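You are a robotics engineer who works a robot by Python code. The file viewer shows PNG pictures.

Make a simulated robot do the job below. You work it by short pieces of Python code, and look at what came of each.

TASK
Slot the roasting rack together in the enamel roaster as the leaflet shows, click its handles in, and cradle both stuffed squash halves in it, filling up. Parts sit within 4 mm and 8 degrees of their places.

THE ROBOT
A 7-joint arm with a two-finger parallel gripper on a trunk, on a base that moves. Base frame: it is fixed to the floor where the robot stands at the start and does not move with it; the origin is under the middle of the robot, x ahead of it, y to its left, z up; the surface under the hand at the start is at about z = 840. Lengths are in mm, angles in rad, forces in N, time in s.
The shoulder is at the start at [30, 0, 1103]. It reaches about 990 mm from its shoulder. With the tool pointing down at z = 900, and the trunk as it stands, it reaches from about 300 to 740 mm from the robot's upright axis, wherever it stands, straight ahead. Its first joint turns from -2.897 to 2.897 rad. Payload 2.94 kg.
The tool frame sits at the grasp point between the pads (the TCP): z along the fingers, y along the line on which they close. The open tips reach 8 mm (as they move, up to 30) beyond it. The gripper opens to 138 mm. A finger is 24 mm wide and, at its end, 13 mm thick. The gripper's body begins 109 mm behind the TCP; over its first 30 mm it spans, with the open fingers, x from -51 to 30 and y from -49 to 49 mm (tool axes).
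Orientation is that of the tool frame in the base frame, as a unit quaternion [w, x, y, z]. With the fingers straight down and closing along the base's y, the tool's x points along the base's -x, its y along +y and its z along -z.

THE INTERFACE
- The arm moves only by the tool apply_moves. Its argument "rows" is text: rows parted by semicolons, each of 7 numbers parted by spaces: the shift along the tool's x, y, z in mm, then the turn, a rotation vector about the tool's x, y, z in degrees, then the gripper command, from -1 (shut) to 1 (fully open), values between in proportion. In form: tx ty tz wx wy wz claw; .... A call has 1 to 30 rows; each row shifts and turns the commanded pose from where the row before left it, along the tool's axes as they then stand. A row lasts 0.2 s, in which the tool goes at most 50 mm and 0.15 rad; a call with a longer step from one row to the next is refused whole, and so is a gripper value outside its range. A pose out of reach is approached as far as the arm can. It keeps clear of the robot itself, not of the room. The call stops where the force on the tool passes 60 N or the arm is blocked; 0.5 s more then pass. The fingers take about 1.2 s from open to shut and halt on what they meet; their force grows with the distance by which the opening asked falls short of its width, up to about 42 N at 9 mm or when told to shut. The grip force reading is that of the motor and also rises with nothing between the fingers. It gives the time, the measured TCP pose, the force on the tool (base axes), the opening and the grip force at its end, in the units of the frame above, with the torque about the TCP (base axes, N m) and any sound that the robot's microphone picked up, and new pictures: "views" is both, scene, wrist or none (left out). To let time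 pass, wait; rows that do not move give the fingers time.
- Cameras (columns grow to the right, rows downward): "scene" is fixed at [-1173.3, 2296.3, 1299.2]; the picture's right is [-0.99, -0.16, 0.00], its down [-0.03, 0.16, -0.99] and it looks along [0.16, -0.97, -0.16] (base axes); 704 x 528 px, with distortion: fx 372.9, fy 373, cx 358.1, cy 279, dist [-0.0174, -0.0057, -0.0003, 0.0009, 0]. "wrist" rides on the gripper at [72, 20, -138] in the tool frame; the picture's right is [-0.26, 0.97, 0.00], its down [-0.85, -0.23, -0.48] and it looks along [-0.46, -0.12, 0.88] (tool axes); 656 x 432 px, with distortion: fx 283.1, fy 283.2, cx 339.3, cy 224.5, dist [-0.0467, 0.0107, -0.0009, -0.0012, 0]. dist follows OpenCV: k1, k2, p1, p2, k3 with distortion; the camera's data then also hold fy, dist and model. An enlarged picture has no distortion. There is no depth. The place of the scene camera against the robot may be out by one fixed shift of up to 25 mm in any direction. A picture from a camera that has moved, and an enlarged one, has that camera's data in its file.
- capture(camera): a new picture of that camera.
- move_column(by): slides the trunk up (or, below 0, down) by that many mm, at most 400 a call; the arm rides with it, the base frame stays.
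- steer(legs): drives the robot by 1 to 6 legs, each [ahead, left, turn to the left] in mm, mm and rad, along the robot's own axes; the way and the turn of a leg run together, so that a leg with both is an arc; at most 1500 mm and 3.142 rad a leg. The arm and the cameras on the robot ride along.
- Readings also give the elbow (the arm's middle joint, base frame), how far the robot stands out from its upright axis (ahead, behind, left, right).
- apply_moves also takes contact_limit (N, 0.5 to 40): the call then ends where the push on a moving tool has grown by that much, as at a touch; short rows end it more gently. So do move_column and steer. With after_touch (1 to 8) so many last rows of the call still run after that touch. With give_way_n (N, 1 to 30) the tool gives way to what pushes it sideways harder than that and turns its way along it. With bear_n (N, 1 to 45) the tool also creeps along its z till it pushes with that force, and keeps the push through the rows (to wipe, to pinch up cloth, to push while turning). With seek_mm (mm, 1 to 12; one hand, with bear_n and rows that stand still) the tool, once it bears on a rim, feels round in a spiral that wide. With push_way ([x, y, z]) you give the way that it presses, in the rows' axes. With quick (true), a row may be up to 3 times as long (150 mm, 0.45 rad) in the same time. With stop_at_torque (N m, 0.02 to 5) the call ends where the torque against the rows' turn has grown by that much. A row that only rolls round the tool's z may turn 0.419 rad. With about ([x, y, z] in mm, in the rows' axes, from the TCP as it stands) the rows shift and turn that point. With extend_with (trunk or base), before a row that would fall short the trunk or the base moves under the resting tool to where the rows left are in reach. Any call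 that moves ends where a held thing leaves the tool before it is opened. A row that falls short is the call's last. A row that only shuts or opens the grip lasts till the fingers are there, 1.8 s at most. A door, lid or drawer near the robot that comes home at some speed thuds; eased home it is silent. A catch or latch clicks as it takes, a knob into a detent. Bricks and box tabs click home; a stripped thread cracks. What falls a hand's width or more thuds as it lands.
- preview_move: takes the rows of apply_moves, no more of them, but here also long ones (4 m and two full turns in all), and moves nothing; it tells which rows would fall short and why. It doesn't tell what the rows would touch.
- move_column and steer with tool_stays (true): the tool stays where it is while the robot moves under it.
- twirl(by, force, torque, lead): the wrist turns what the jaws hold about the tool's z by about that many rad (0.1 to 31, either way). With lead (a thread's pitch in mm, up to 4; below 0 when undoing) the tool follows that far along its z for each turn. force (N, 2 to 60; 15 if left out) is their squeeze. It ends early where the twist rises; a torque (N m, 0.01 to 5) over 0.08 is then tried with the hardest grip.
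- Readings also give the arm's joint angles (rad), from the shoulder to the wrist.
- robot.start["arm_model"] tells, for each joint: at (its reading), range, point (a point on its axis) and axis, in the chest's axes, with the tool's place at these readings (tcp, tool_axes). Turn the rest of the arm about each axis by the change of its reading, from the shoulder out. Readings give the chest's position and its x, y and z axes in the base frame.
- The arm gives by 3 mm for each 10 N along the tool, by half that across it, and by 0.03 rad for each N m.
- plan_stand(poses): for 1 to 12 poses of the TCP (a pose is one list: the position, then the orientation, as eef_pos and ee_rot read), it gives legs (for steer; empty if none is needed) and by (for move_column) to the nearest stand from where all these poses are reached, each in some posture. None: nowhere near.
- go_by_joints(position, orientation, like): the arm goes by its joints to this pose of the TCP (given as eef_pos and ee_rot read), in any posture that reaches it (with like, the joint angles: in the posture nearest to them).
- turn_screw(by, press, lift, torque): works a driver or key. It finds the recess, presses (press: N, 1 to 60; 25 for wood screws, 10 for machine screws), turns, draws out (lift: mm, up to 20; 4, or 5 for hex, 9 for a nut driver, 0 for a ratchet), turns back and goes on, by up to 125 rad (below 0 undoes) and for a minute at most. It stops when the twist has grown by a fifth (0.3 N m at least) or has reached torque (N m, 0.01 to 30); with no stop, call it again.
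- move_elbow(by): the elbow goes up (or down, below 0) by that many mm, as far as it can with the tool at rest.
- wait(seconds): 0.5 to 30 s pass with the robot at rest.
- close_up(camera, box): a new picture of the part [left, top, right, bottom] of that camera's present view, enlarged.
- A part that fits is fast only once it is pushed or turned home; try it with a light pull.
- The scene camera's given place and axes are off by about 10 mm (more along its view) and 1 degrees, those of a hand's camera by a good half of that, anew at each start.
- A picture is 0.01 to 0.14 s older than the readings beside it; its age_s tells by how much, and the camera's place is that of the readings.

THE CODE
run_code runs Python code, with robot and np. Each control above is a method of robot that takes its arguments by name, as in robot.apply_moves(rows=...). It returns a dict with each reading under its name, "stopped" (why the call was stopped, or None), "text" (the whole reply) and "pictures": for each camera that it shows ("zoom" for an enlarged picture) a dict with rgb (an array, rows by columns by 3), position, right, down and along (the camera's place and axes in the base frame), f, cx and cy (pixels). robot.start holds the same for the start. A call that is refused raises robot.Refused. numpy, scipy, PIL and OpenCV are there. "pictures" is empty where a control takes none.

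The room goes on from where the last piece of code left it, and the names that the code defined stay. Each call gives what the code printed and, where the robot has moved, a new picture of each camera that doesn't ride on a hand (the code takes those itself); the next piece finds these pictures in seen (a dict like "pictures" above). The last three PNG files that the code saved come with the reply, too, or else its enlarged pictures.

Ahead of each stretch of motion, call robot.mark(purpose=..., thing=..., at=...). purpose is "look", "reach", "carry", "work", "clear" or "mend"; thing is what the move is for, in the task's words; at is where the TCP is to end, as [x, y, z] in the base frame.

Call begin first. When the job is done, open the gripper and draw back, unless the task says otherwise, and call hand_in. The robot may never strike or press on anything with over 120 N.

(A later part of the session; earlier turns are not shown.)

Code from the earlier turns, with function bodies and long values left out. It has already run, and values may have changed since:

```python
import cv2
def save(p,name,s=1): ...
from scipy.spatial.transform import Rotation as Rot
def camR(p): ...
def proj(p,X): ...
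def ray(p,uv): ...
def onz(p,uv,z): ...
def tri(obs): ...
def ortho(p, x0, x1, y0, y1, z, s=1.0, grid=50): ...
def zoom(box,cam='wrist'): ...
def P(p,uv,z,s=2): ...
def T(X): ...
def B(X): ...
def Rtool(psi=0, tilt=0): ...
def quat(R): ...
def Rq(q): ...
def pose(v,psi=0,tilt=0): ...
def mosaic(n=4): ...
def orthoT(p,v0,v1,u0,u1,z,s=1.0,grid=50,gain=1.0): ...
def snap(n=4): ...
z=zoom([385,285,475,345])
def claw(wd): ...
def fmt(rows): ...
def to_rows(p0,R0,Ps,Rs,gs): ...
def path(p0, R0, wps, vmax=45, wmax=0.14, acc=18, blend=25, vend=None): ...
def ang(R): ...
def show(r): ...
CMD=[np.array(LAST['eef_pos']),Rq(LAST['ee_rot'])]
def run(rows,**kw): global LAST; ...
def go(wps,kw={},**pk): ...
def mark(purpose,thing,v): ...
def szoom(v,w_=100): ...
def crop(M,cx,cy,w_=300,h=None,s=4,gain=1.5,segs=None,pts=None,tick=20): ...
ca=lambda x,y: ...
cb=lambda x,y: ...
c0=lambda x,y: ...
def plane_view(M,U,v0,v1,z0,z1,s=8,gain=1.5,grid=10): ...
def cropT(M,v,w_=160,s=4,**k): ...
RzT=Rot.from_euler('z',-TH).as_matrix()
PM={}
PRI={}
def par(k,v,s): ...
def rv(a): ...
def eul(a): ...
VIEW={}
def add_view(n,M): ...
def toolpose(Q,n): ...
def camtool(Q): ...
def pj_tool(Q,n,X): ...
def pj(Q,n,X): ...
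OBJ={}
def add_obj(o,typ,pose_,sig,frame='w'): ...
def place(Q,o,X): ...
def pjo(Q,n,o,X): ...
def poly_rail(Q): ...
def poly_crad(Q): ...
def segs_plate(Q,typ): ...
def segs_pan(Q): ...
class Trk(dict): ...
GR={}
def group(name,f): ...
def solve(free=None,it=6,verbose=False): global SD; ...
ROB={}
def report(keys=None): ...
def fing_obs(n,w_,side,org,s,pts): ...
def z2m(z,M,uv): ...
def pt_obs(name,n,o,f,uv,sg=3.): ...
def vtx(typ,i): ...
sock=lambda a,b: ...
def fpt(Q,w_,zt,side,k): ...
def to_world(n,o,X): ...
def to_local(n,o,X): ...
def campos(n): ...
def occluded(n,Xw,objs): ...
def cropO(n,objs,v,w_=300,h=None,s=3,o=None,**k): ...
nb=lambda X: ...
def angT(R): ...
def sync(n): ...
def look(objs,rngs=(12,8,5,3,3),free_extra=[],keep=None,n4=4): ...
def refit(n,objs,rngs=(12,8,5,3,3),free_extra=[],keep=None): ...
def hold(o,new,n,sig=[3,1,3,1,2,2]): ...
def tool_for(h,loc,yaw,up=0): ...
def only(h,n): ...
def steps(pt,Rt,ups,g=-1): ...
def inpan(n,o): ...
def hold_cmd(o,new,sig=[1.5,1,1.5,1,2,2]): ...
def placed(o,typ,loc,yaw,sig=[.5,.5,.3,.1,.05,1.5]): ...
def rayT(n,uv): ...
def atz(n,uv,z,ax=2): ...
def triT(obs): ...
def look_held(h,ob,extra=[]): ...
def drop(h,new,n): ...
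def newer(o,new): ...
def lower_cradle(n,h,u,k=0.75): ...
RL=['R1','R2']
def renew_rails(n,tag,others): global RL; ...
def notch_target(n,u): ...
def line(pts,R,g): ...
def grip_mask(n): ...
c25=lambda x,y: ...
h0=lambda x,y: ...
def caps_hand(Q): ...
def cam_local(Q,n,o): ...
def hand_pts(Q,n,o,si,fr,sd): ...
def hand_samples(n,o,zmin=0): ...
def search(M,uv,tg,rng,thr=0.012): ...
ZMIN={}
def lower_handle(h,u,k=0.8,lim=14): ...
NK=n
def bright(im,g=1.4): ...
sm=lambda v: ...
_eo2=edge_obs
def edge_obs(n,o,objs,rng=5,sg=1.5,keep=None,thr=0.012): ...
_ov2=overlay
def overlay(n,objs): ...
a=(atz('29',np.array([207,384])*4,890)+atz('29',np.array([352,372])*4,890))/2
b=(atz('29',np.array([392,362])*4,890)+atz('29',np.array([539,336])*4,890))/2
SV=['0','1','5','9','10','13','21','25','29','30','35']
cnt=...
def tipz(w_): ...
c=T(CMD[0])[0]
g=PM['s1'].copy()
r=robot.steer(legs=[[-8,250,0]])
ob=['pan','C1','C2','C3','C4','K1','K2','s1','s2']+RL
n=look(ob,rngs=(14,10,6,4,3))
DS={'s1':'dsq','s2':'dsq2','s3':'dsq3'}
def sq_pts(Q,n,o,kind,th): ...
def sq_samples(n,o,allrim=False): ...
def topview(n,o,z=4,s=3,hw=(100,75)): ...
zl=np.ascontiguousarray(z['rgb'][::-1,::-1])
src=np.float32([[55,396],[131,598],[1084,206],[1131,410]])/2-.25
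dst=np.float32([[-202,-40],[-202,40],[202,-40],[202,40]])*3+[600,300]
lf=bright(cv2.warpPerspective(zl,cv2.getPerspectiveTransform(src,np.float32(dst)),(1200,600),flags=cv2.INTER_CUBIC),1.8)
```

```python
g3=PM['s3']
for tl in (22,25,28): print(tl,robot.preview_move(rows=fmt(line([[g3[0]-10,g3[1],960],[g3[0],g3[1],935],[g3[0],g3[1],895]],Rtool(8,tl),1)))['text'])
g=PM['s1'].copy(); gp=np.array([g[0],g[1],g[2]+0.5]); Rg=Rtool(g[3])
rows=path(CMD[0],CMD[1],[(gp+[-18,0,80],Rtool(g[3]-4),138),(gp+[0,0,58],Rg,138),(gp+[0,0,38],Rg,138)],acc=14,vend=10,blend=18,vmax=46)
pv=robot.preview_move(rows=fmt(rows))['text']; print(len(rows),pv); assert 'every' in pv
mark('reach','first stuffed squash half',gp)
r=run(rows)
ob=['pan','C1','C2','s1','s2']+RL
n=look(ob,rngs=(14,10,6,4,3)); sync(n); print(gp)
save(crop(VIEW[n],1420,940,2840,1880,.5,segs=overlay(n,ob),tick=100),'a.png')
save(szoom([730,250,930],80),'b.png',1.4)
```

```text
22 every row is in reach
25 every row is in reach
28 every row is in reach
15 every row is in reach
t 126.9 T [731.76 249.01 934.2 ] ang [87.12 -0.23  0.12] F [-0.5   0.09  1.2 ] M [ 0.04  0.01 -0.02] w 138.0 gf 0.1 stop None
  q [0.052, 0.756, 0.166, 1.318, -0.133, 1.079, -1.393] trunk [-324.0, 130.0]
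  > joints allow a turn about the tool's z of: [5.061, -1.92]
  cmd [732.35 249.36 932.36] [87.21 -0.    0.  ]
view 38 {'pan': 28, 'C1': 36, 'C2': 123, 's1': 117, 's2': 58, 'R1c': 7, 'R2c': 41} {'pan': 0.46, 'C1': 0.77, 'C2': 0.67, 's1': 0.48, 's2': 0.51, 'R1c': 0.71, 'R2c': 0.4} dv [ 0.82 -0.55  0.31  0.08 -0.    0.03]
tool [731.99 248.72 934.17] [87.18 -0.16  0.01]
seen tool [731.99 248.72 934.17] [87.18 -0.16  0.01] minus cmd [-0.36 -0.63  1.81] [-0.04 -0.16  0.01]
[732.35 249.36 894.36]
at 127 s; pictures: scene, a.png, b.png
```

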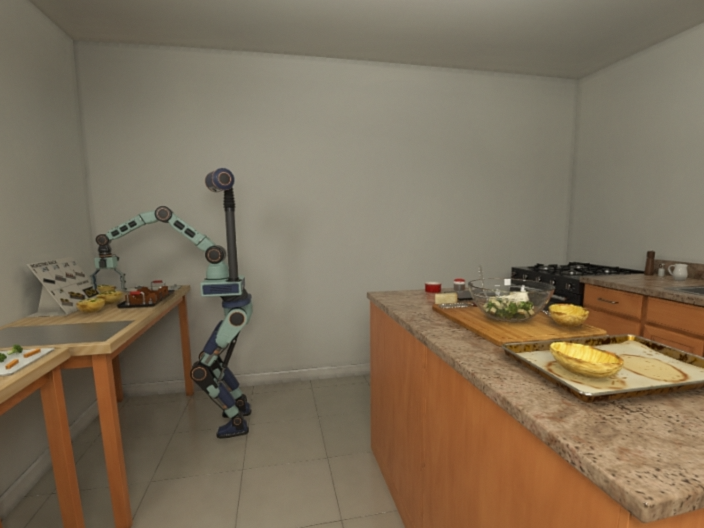

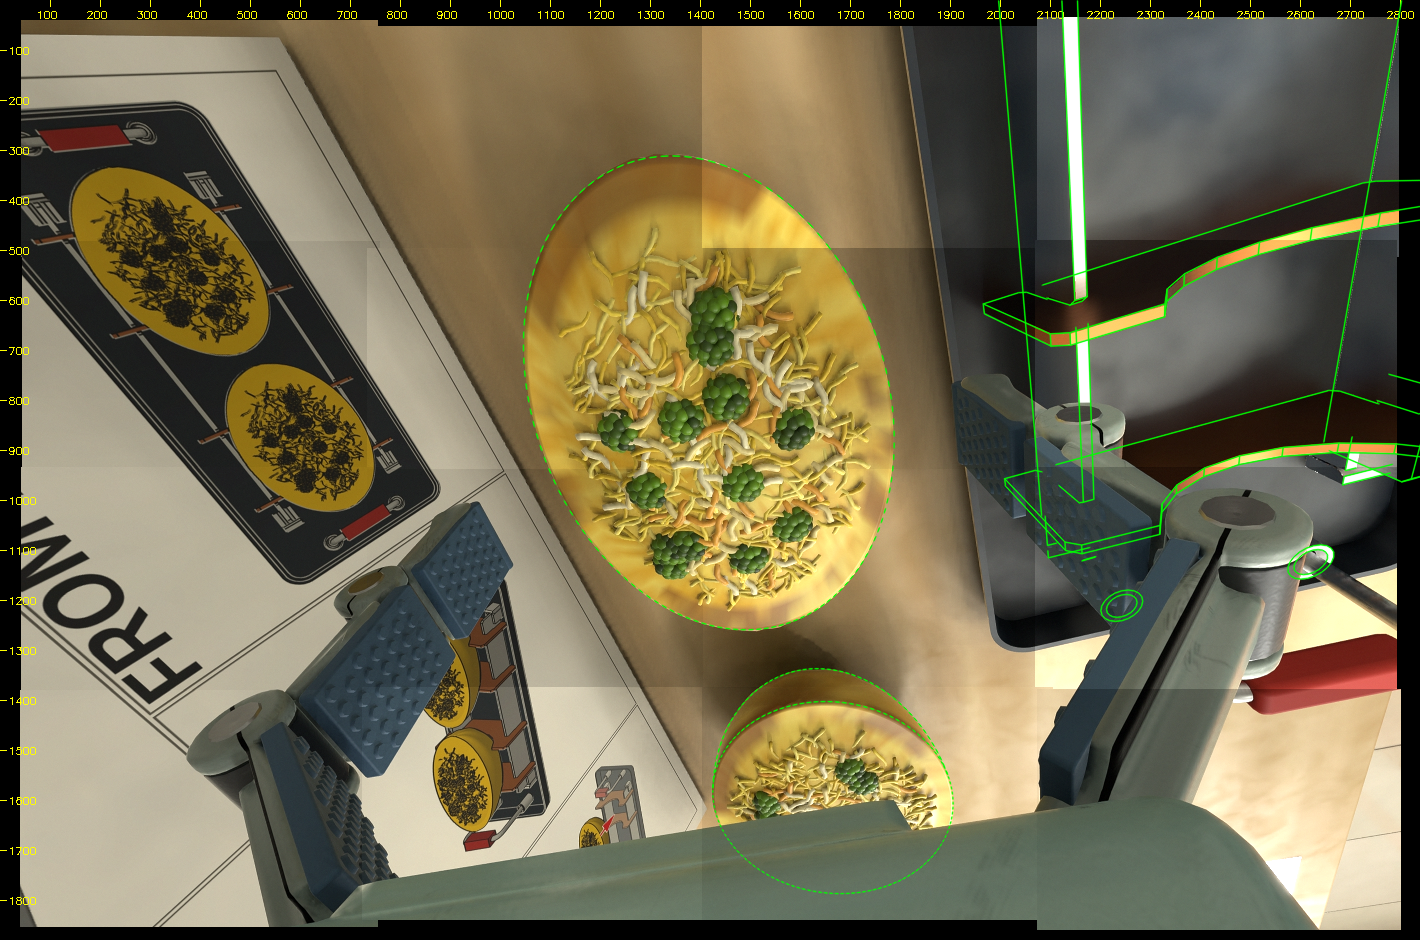

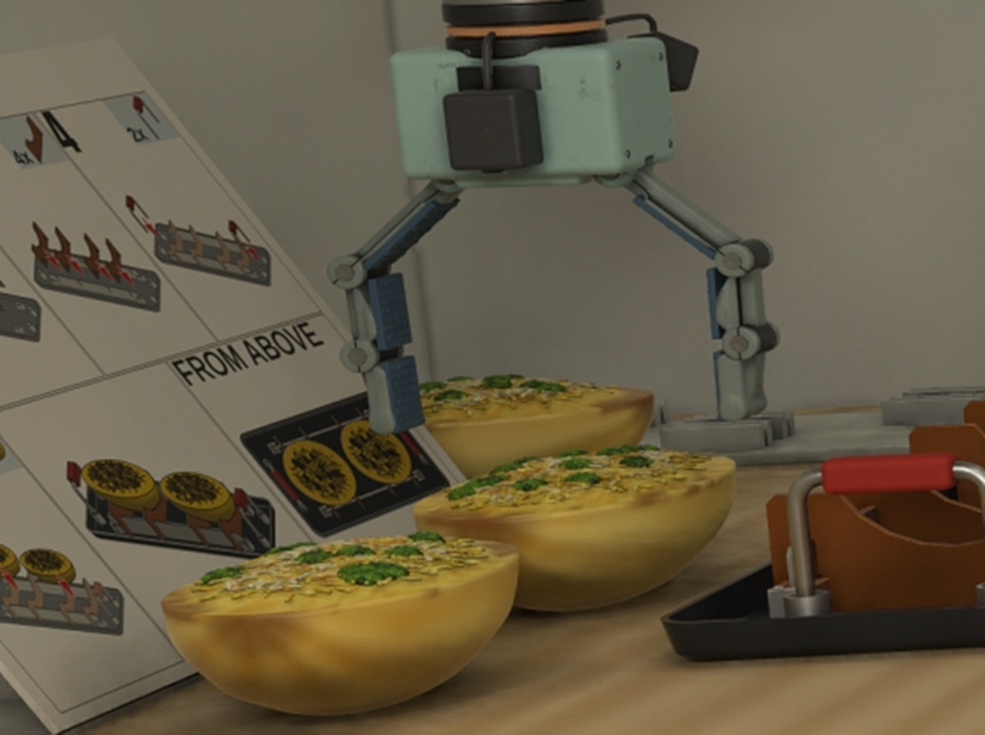

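```python
solve(['s1','v'+n]); g=PM['s1'].copy(); sync(n); gp=np.array([g[0],g[1],g[2]+0.5]); print(g)
GW=113.5
r=run(line([gp+[0,0,30],gp+[0,0,17],gp+[0,0,7],gp+[0,0,2],gp],Rg,1)+[[0,0,0,0,0,0,claw(GW)]])
ob=['pan','C1','C2','s2']+RL
n=look(ob,rngs=(14,10,6,4,3)); sync(n); DS['h_s1']='dsq'; hold_cmd('s1','h_s1',[2,1,2,3,3,3])
refit(n,ob+['h_s1'],(16,10,6,4),['h_s1']); report(['h_s1']); print(PRI['h_s1'][0])
save(crop(VIEW[n],1420,940,2840,1880,.4,segs=overlay(n,ob+['h_s1']),tick=100),'a.png')
save(szoom([730,250,900],70),'b.png',1.6)
```

```text
seen tool [732.02 248.75 934.2 ] [87.18 -0.17  0.02] minus cmd [0.03 0.02 0.03] [ 0.01 -0.01  0.  ]
[732.45 249.4  893.82  87.13  -0.08  -0.24]
t 129.1 T [732.67 248.86 893.1 ] ang [86.96  0.07 -0.09] F [-0.43 -1.34 -0.4 ] M [-0.   -0.01  0.  ] w 119.2 gf 20.3 stop None
  q [0.054, 0.81, 0.164, 1.347, -0.138, 0.995, -1.388] trunk [-324.0, 130.0]
  > joints allow a turn about the tool's z of: [5.061, -2.094]
  cmd [732.45 249.4  894.32] [87.21 -0.    0.  ]
view 39 {'pan': 71, 'C1': 59, 'C2': 85, 's2': 34, 'R1c': 0, 'R2c': 38} {'pan': 0.22, 'C1': 0.74, 'C2': 0.89, 's2': 0.54, 'R2c': 0.64} dv [0.1  0.53 0.43 0.06 0.04 0.05]
tool [732.67 249.36 893.55] [87.14  0.17 -0.06]
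seen tool [732.67 249.36 893.55] [87.14  0.17 -0.06] minus cmd [ 0.22 -0.04 -0.77] [-0.07  0.17 -0.06]
view 39 {'pan': 73, 'C1': 61, 'C2': 88, 's2': 34, 'R1c': 0, 'R2c': 40, 'h_s1': 104} {'pan': 0.24, 'C1': 0.69, 'C2': 0.95, 's2': 0.47, 'R2c': 0.91, 'h_s1': 0.21} dv [0.09 0.56 0.41 0.07 0.03 0.06]
tool [732.66 249.4  893.53] [87.15  0.18 -0.06]
h_s1 [   0.02   -0.24    0.05 -179.91    0.49  180.03] +- [0.2  0.63 0.75 1.02 0.63 1.7 ]
[  -0.03   -0.15   -0.27 -179.99   -0.09  179.82]
at 129 s; pictures: scene, a.png, b.png
```

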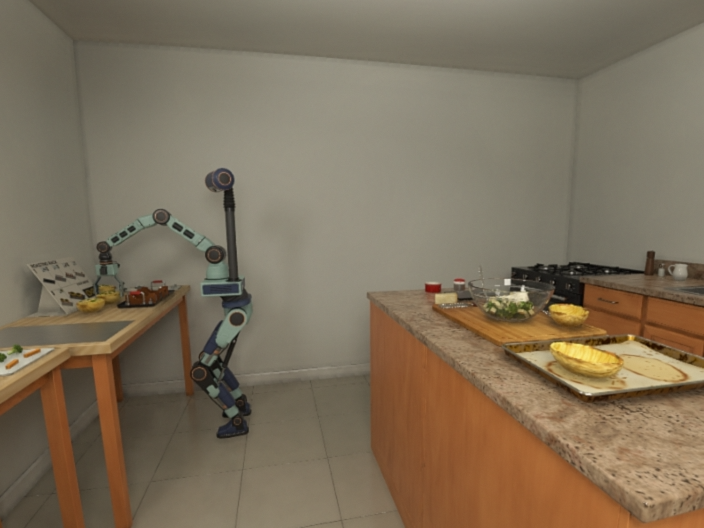

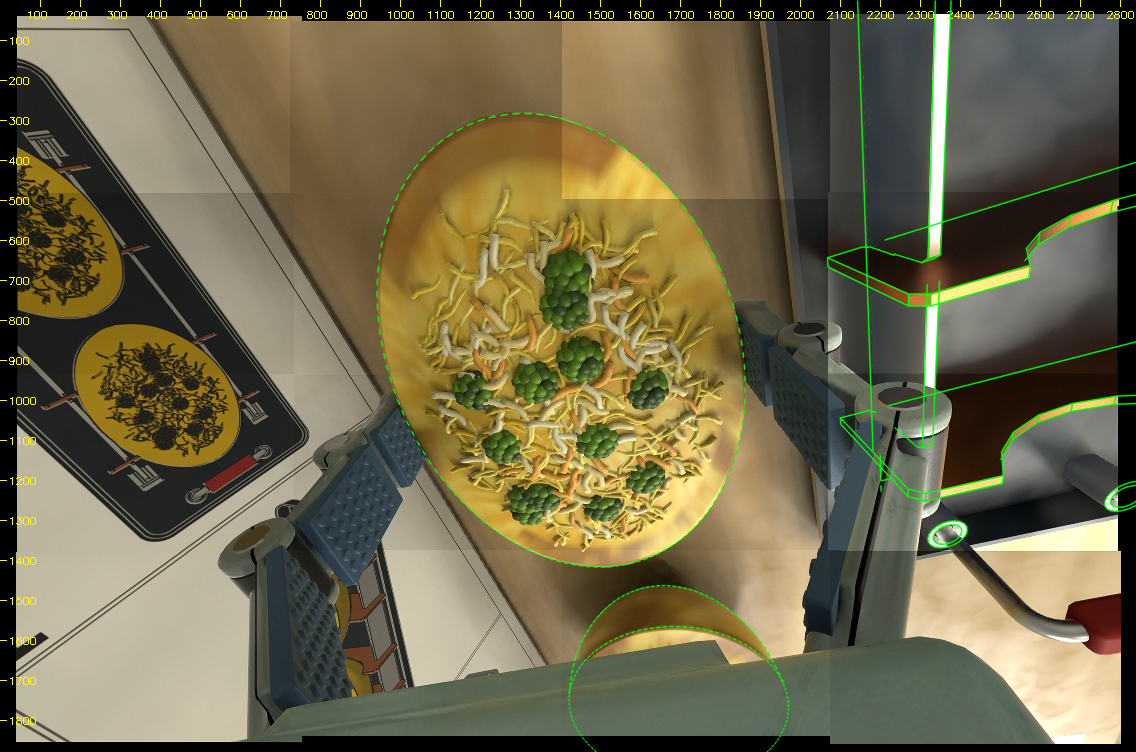

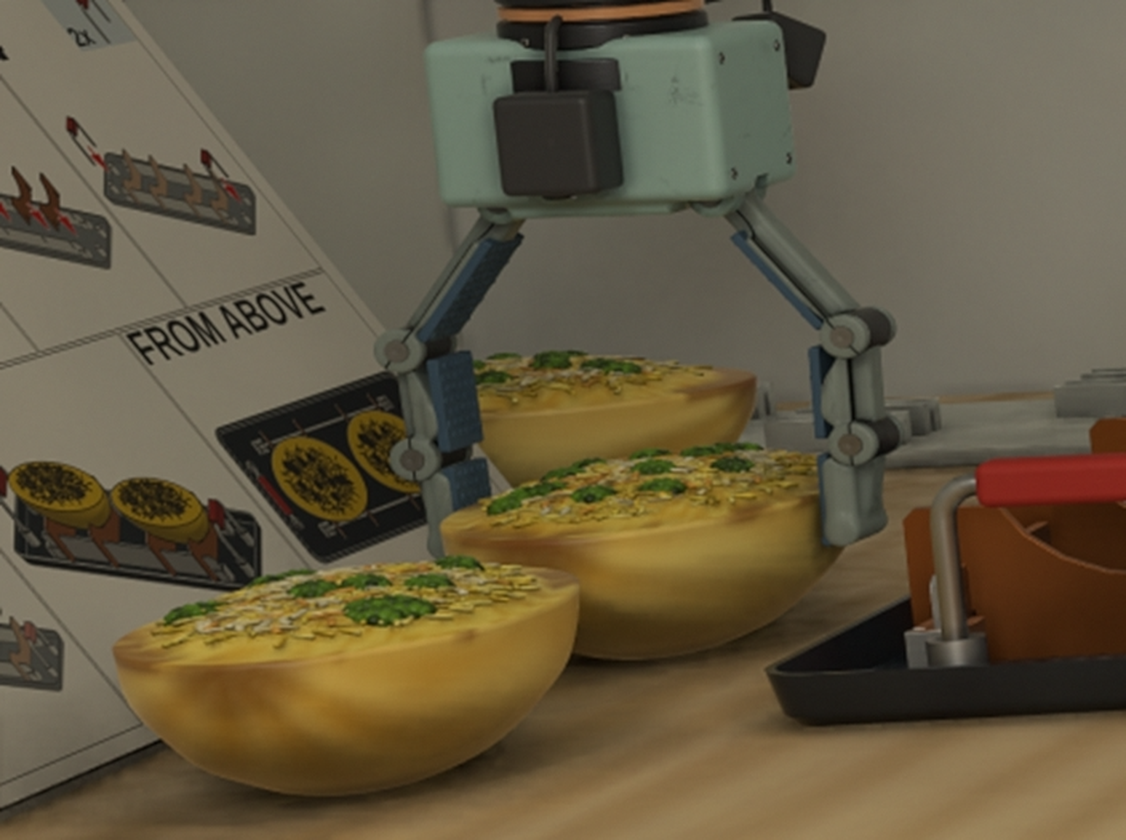

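```python
PM['h_s1'][3:]=PRI['h_s1'][0][3:]; PM['h_s1'][2]=-.27
pt,Rt=tool_for('h_s1',[0.2,93,81],90); print(pt,ang(Rt))
c=T(CMD[0])[0]
mark('carry','first stuffed squash half',pt)
r=run(line([c+[0,0,u] for u in (3,9,18,26,30)],CMD[1],claw(GW)))
assert r['stopped'] is None and r['grip_width']>117.5 and r['contact_force'][2]<-1
rows=path(CMD[0],CMD[1],[(c+[-4,1,66],CMD[1],GW),([695,258,976],Rtool(88),GW),(pt+[22,-4,53],Rt,GW),(pt+[0,0,38],Rt,GW),(pt+[0,0,16],Rt,GW)],acc=8,vend=7,vmax=36,blend=16)
pv=robot.preview_move(rows=fmt(rows))['text']; print(len(rows),pv); assert 'every' in pv
r=run(rows)
_occ=occluded
def occluded(n,Xw,objs):
    oc=_occ(n,Xw,objs)
    for o in objs:
        if OBJ[o][0]!='sq': continue
        d=campos(n)-Xw; pts=Xw[:,None]+d[:,None]*np.linspace(.01,1,120)[None,:,None]
        L=to_local(n,o,pts.reshape(-1,3))/PM[DS[o]]; oc=oc|(((L**2).sum(1)<1.02)&(L[:,2]<.03)).reshape(len(Xw),-1).any(1)
    return oc
ob=['pan','C1','C2','C3','C4','K2']+RL
n=look_held('h_s1',ob)
save(crop(VIEW[n],1420,940,2840,1880,.45,segs=overlay(n,ob+['h_s1']),tick=100),'a.png')
save(szoom([545,290,920],70),'b.png',1.6)
```

```text
[544.17 289.23 922.88] [90.08  0.09  0.18]
t 130.5 T [733.94 250.39 923.  ] ang [86.96  0.16 -0.03] F [-0.67 -0.05 -3.6 ] M [-0.01 -0.02 -0.01] w 119.2 gf 20.0 stop None
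  q [0.058, 0.771, 0.171, 1.326, -0.133, 1.054, -1.391] trunk [-324.0, 130.0]
  > joints allow a turn about the tool's z of: [5.061, -2.094]
  cmd [732.67 249.36 923.55] [87.14  0.17 -0.06]
12 every row is in reach
t 133.3 T [543.85 290.85 938.2 ] ang [90.02  0.09  0.48] F [ 0.04 -0.45 -3.8 ] M [ 0.01 -0.01 -0.01] w 119.2 gf 20.2 stop None
  q [0.04, 0.321, 0.236, 2.051, -0.101, 0.787, -1.316] trunk [-324.0, 130.0]
  > joints allow a turn about the tool's z of: [5.411, -2.618]
  cmd [544.17 289.23 938.88] [90.08  0.09  0.18]
view 40 {'h_s1': 92, 'pan': 0, 'C1': 0, 'C2': 41, 'C3': 0, 'C4': 0, 'K2': 38, 'R1c': 25, 'R2c': 19} {'h_s1': 0.5, 'C2': 0.75, 'K2': 0.67, 'R1c': 0.5, 'R2c': 0.22} dv [ 0.71 -1.49  0.    0.23  0.01  0.03]
tool [544.58 289.34 937.74] [90.07  0.31  0.45]
view 40 {'h_s1': 95, 'pan': 0, 'C1': 0, 'C2': 42, 'C3': 0, 'C4': 0, 'K2': 38, 'R1c': 23, 'R2c': 19} {'h_s1': 0.2, 'C2': 0.76, 'K2': 0.7, 'R1c': 0.49, 'R2c': 0.27} dv [ 0.71 -1.49  0.01  0.22  0.01  0.03]
tool [544.58 289.34 937.74] [90.07  0.31  0.45]
h_s1 [   0.05   -0.19   -0.07 -179.9     0.45  180.04] +- [0.21 0.63 0.75 1.02 0.63 1.7 ]
[[  0.45  33.08  94.86]
 [  0.57  93.07  95.66]
 [  0.68 153.07  96.46]
 [  1.06  92.31 152.66]]
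at 133 s; pictures: scene, a.png, b.png
```

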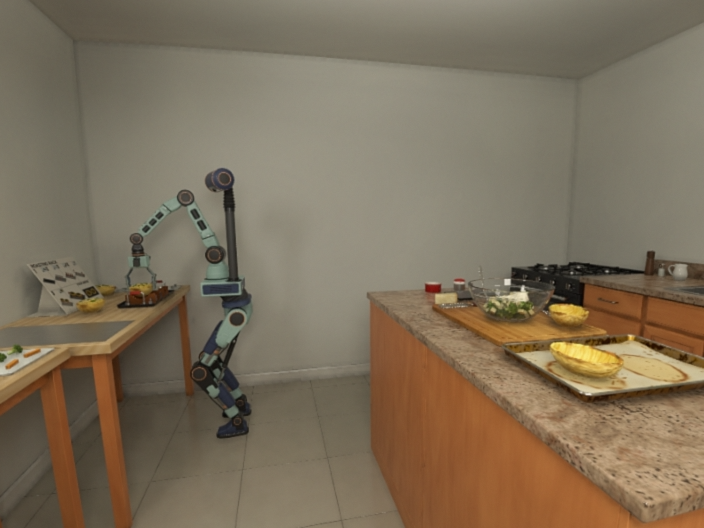

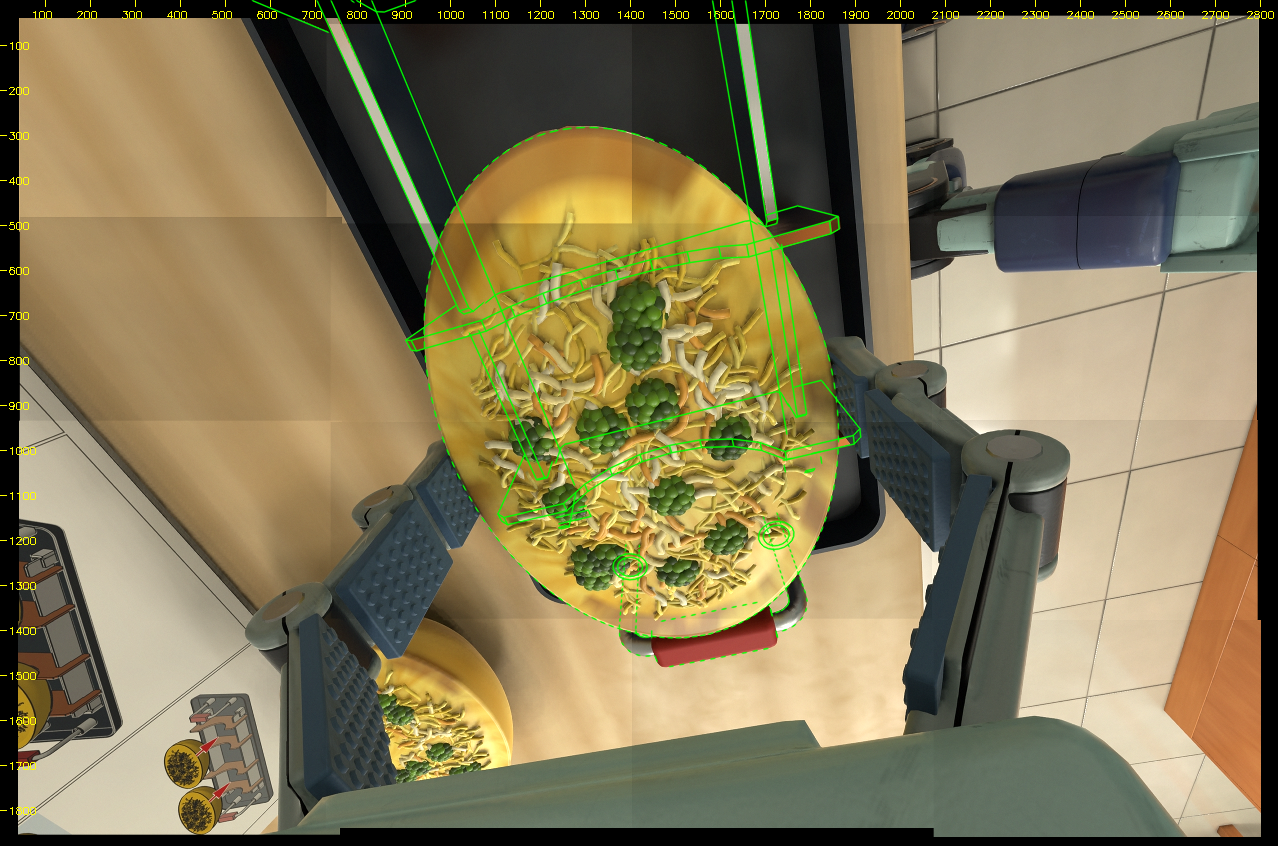

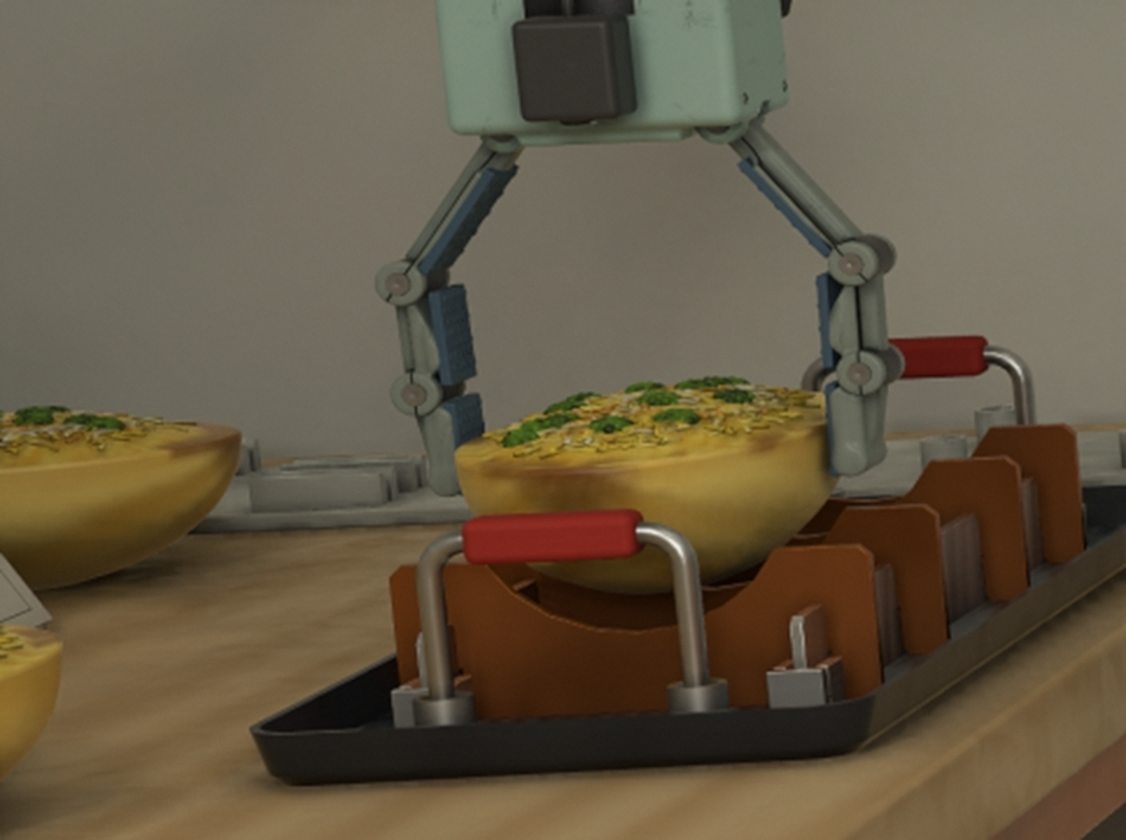

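```python
sync(n); c=T(CMD[0])[0]; Rk=Rot.from_rotvec(Rot.from_matrix(Rtool(90.05)@CMD[1].T).as_rotvec()*0.5).as_matrix()@CMD[1]
r=run(line([c+[-.3,-.2,-u] for u in (3,7,10,12,13.5,15,16.5,18,19.5,21,22.5,24)],Rk,claw(GW)),contact_limit=6)
n=look_held('h_s1',ob)
save(crop(VIEW[n],1420,940,1800,1500,.6,segs=overlay(n,ob+['h_s1']),tick=100),'a.png')
save(szoom([545,290,920],70),'b.png',1.6)
```

```text
seen tool [544.58 289.34 937.74] [90.07  0.31  0.45] minus cmd [ 0.41  0.1  -1.13] [-0.02  0.22  0.27]
t 135.5 T [544.26 289.17 924.1 ] ang [90.02 -0.1  -0.06] F [-0.04  0.45 -2.9 ] M [ 0.   -0.02  0.01] w 119.2 gf 20.1 stop stopped in row 8: the force on the tool changed by as much as was asked; the commanded pose now lies on the row's line, as far along as the tool got
  q [0.035, 0.342, 0.23, 2.072, -0.115, 0.738, -1.306] trunk [-324.0, 130.0]
  > joints allow a turn about the tool's z of: [5.411, -2.618]
  > stopped in row 8: the force on the tool changed by as much as was asked; the commanded pose now lies on the row's line, as far along as the tool got
  cmd [544.28 289.14 913.74] [90.06  0.16  0.23]
view 41 {'h_s1': 100, 'pan': 0, 'C1': 13, 'C2': 47, 'C3': 0, 'C4': 0, 'K2': 68, 'R1c': 24, 'R2c': 19} {'h_s1': 0.38, 'C1': 1.55, 'C2': 0.39, 'K2': 0.49, 'R1c': 0.44, 'R2c': 0.19} dv [0.58 0.03 0.18 0.21 0.04 0.1 ]
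tool [543.98 288.84 923.62] [90.11  0.13 -0.06]
view 41 {'h_s1': 99, 'pan': 0, 'C1': 14, 'C2': 45, 'C3': 0, 'C4': 0, 'K2': 68, 'R1c': 24, 'R2c': 19} {'h_s1': 0.29, 'C1': 1.51, 'C2': 0.47, 'K2': 0.49, 'R1c': 0.5, 'R2c': 0.19} dv [0.58 0.03 0.19 0.2  0.04 0.1 ]
tool [543.98 288.84 923.63] [90.11  0.13 -0.05]
h_s1 [  -0.05   -0.16   -0.15 -179.86    0.4   180.  ] +- [0.2  0.63 0.74 1.02 0.62 1.69]
[[ -0.17  32.67  81.09]
 [ -0.07  92.67  81.64]
 [  0.03 152.66  82.19]
 [ -0.12  92.14 138.64]]
at 135 s; pictures: scene, a.png, b.png
```

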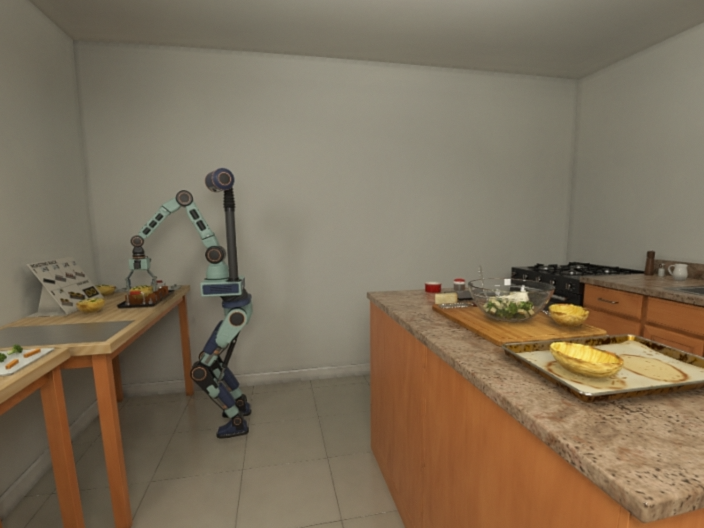

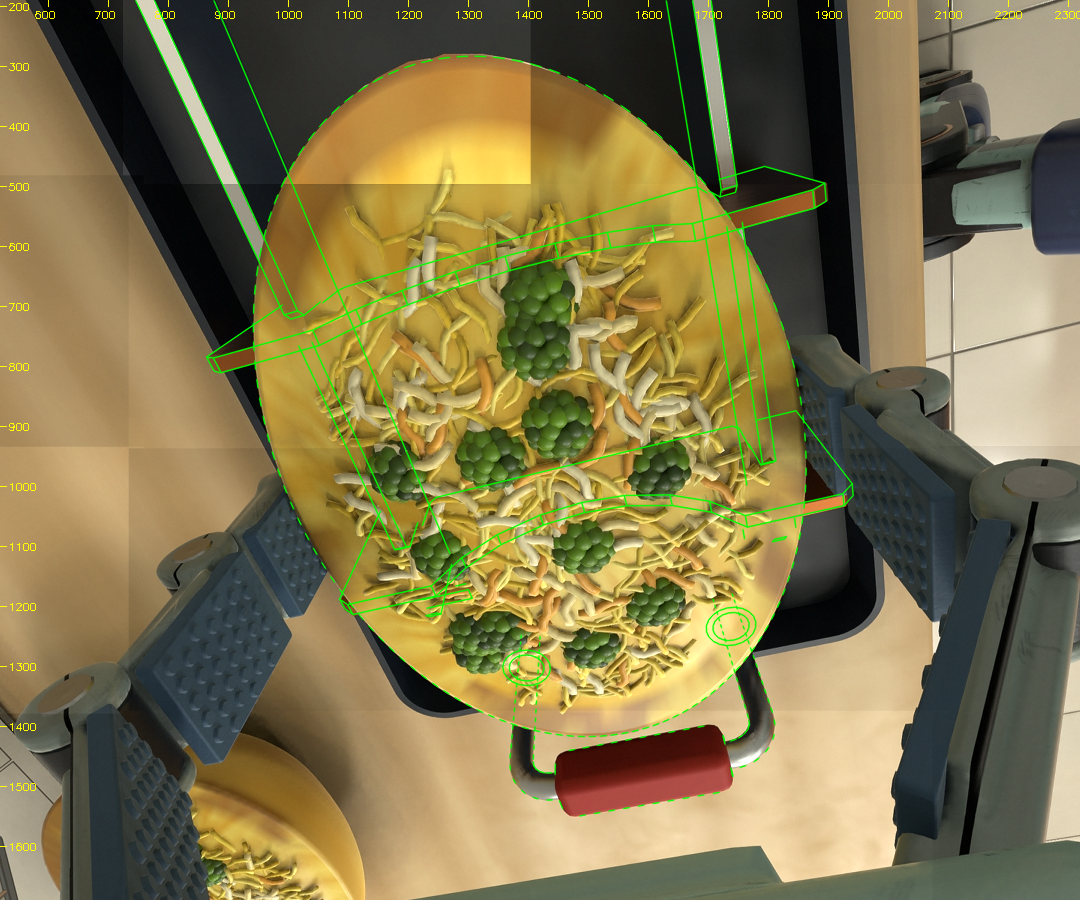

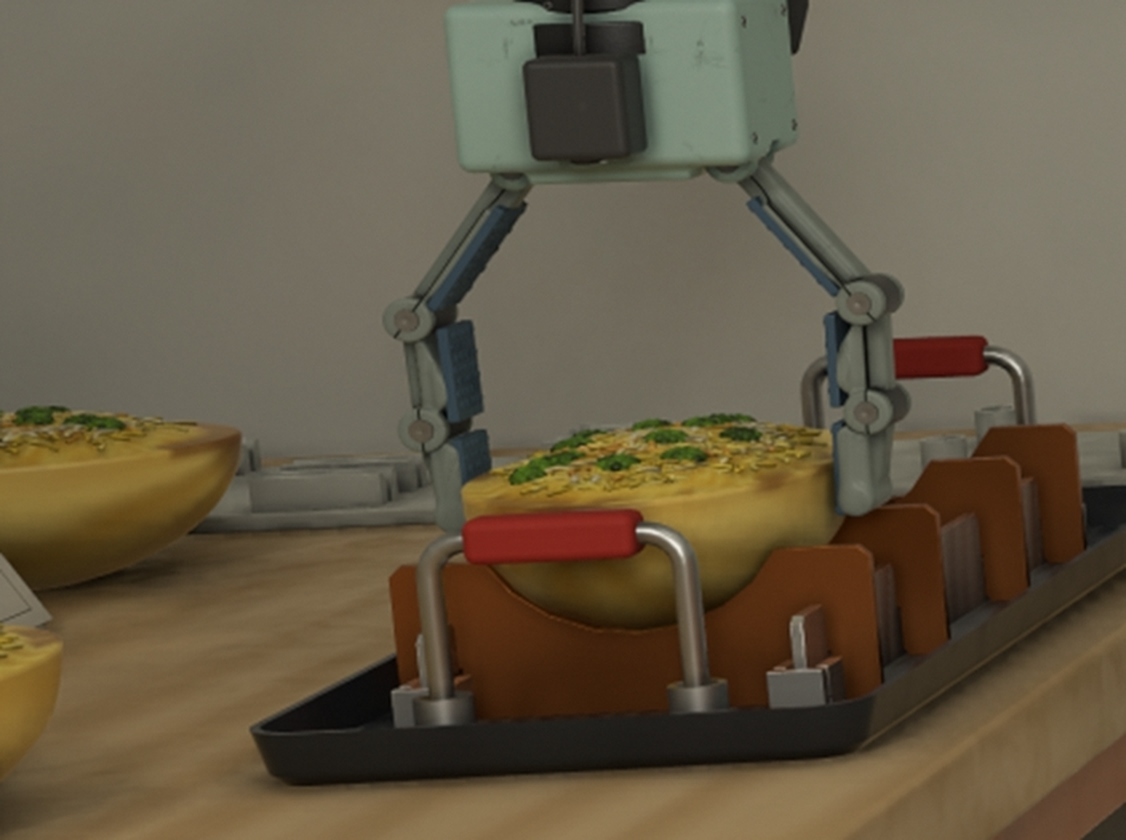

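```python
def plane_of(n,a,b): o,d1=rayT(n,a); _,d2=rayT(n,b); m=np.cross(d1,d2); return m,m@o
m1,k1=plane_of('1',np.array([811,626])*2,np.array([849,803])*2); m2,k2=plane_of('2',np.array([1160,380])*2,np.array([1398,700])*2)
for zz in (845,900,960,1020): print('leaflet edge',np.linalg.solve([m1,m2,[0,0,1]],[k1,k2,zz]))
sync(n); DS['S1']='dsq'; drop('h_s1','S1',n); PRI['S1'][1][:]=[3,3,1,4,4,4]
c=T(CMD[0])[0]; g=PM['s3'].copy(); gp=np.array([g[0],g[1],g[2]+0.3]); Rg=Rtool(g[3],23); ax=RzT@Rg[:,2]
rows=path(CMD[0],CMD[1],[(c+[0,0,42],CMD[1],138),([580,252,985],Rtool(81,3),138),(gp+[-62,2,72],Rtool(g[3]+3,23),138),(gp-ax*56,Rg,138),(gp-ax*38,Rg,138)],acc=14,vend=10,blend=16,vmax=48)
pv=robot.preview_move(rows=fmt(rows))['text']; print(len(rows),pv); assert 'every' in pv
mark('clear','first stuffed squash half',c+[0,0,42])
r=run([[0,0,0,0,0,0,1]])
n=look(ob+['S1'],rngs=(14,9,5,3),free_extra=['S1']); print(inpan(n,'S1'))
assert np.linalg.norm(inpan(n,'S1')[1,:2]-[0,93])<2.5
mark('reach','second stuffed squash half',gp)
r=run(rows)
n=look(['s3'],rngs=(14,10,6,4,3)); sync(n); print(gp-ax*38)
save(crop(VIEW[n],1420,940,2840,1880,.45,segs=overlay(n,['s3']),tick=100),'a.png')
save(szoom([720,100,930],110),'b.png',1.6)
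```

```text
leaflet edge [832.83  93.98 845.  ]
leaflet edge [864.54  94.02 900.  ]
leaflet edge [899.14  94.06 960.  ]
leaflet edge [ 933.73   94.11 1020.  ]
seen tool [543.98 288.84 923.63] [90.11  0.13 -0.05] minus cmd [-0.3  -0.3   9.89] [ 0.05 -0.03 -0.28]
17 every row is in reach
t 136.0 T [544.39 289.23 924.2 ] ang [90.02 -0.03 -0.16] F [0.21 0.24 0.1 ] M [-0.01 -0.01  0.  ] w 137.7 gf 0.1 stop None
  q [0.035, 0.344, 0.23, 2.072, -0.115, 0.738, -1.306] trunk [-324.0, 130.0]
  > mean force: [-0.19, -0.16, -0.35]
  > joints allow a turn about the tool's z of: [5.411, -2.618]
  cmd [543.98 288.84 923.63] [90.11  0.13 -0.05]
view 42 {'pan': 0, 'C1': 31, 'C2': 47, 'C3': 0, 'C4': 0, 'K2': 67, 'R1c': 24, 'R2c': 19, 'S1': 116} {'C1': 1.62, 'C2': 0.38, 'K2': 0.54, 'R1c': 0.52, 'R2c': 0.22, 'S1': 0.32} dv [ 0.52  0.01  0.12  0.17 -0.01  0.08]
tool [544.07 288.89 923.62] [90.09  0.14 -0.16]
[[ -0.15  32.64  81.04]
 [  0.03  92.63  81.59]
 [  0.22 152.63  82.14]
 [  0.23  92.11 138.59]]
t 139.7 T [877.17 -23.5  929.  ] ang [ 7.89 22.83  0.11] F [0.61 0.18 0.  ] M [-0.01 -0.02 -0.01] w 137.7 gf 0.1 stop None
  q [0.363, 1.107, -0.065, 0.716, 0.305, 0.99, -0.648] trunk [-324.0, 130.0]
  > joints allow a turn about the tool's z of: [3.84, -2.618]
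  cmd [876.97 -22.03 928.93] [ 7.96 23.    0.  ]
view 43 {'s3': 117} {'s3': 0.39} dv [-0.89  0.64 -0.52 -0.01  0.09  0.01]
tool [876.41 -22.37 928.86] [ 7.95 22.74  0.04]
seen tool [876.41 -22.37 928.86] [ 7.95 22.74  0.04] minus cmd [-0.57 -0.34 -0.08] [-0.02 -0.26  0.04]
[876.97 -22.03 928.93]
at 140 s; pictures: scene, a.png, b.png
```

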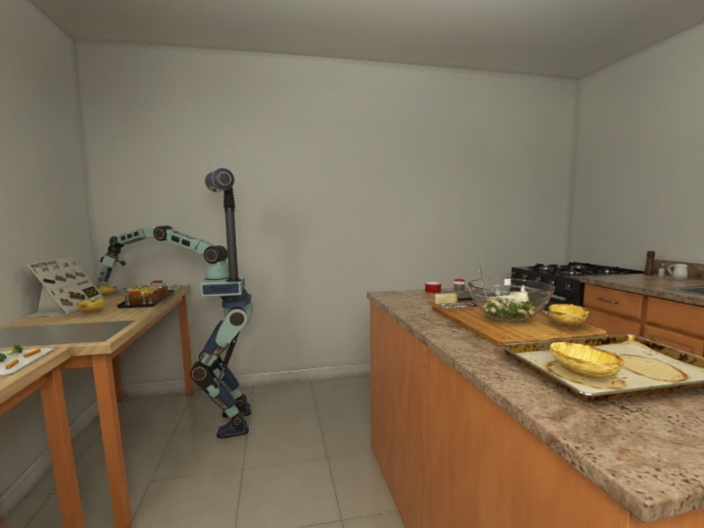

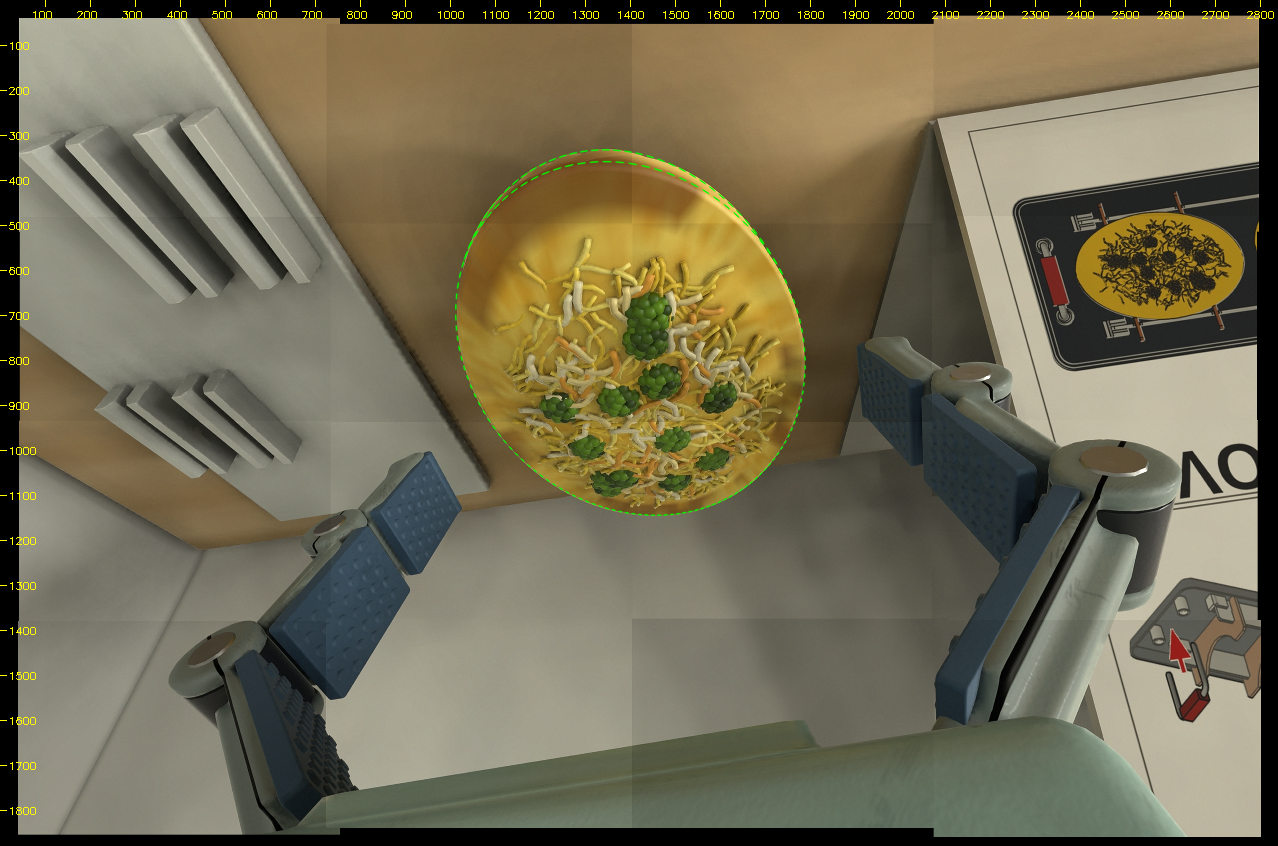

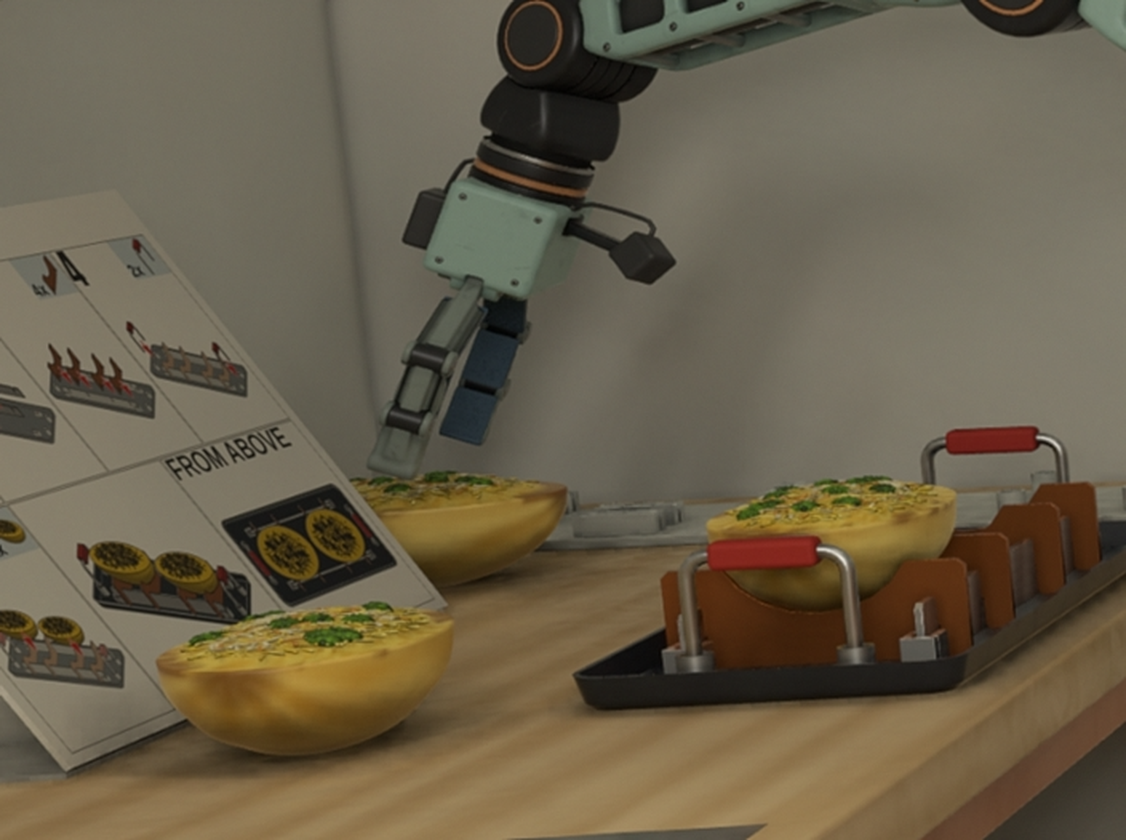

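```python
r=run(line([gp-ax*u for u in (30,17,7,2,0)],Rg,1)+[[0,0,0,0,0,0,claw(GW)]])
n=look([],rngs=(3,)); sync(n); DS['h_s3']='dsq'; hold_cmd('s3','h_s3',[2,1,1.5,2,.7,1])
refit(n,['h_s3'],(16,10,6,4),['h_s3']); report(['h_s3']); print(PRI['h_s3'][0])
save(crop(VIEW[n],1420,940,2840,1880,.4,segs=overlay(n,['h_s3']),tick=100),'a.png')
save(szoom([850,-20,900],70),'b.png',1.4)
pt,Rt=tool_for('h_s3',[0.6,-93,81.5],90); print(pt,ang(Rt)); c=T(CMD[0])[0]; tl=ang(Rt)[1]
rows=path(CMD[0],CMD[1],[(c+[-3,0,36],CMD[1],GW),([800,-22,985],Rtool(14,tl),GW),([690,30,1000],Rtool(52,tl),GW),(pt+[20,-6,72],Rtool(88,tl),GW),(pt+[0,0,52],Rt,GW),(pt+[0,0,22],Rt,GW)],acc=8,vend=7,vmax=38,wmax=.12,blend=18)
print(len(rows),robot.preview_move(rows=fmt(rows))['text'])
```

```text
t 142.0 T [891.94 -19.77 895.3 ] ang [ 8.12 23.33 -0.31] F [-0.07  0.89  2.5 ] M [ 0.14 -0.   -0.02] w 119.3 gf 20.8 stop None
  q [0.356, 1.206, -0.063, 0.623, 0.302, 0.97, -0.637] trunk [-324.0, 130.0]
  > joints allow a turn about the tool's z of: [3.84, -2.443]
  cmd [891.68 -19.97 893.96] [ 7.96 23.   -0.  ]
view 44 {} {} dv [0. 0. 0. 0. 0. 0.]
tool [891.54 -19.37 894.78] [ 8.14 23.31 -0.38]
seen tool [891.54 -19.37 894.78] [ 8.14 23.31 -0.38] minus cmd [-0.13  0.6   0.83] [ 0.18  0.31 -0.38]
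view 44 {'h_s3': 103} {'h_s3': 0.37} dv [0. 0. 0. 0. 0. 0.]
tool [891.54 -19.37 894.78] [ 8.14 23.31 -0.38]
h_s3 [   0.2    -0.34    1.04 -179.06  -23.16 -179.66] +- [0.06 0.39 0.33 0.85 0.19 0.38]
[   0.4    -0.15    1.06 -179.97  -23.24 -179.54]
[544.69 102.99 924.68] [91.24 23.15 -0.78]
21 every row is in reach
at 142 s; pictures: scene, a.png, b.png
```

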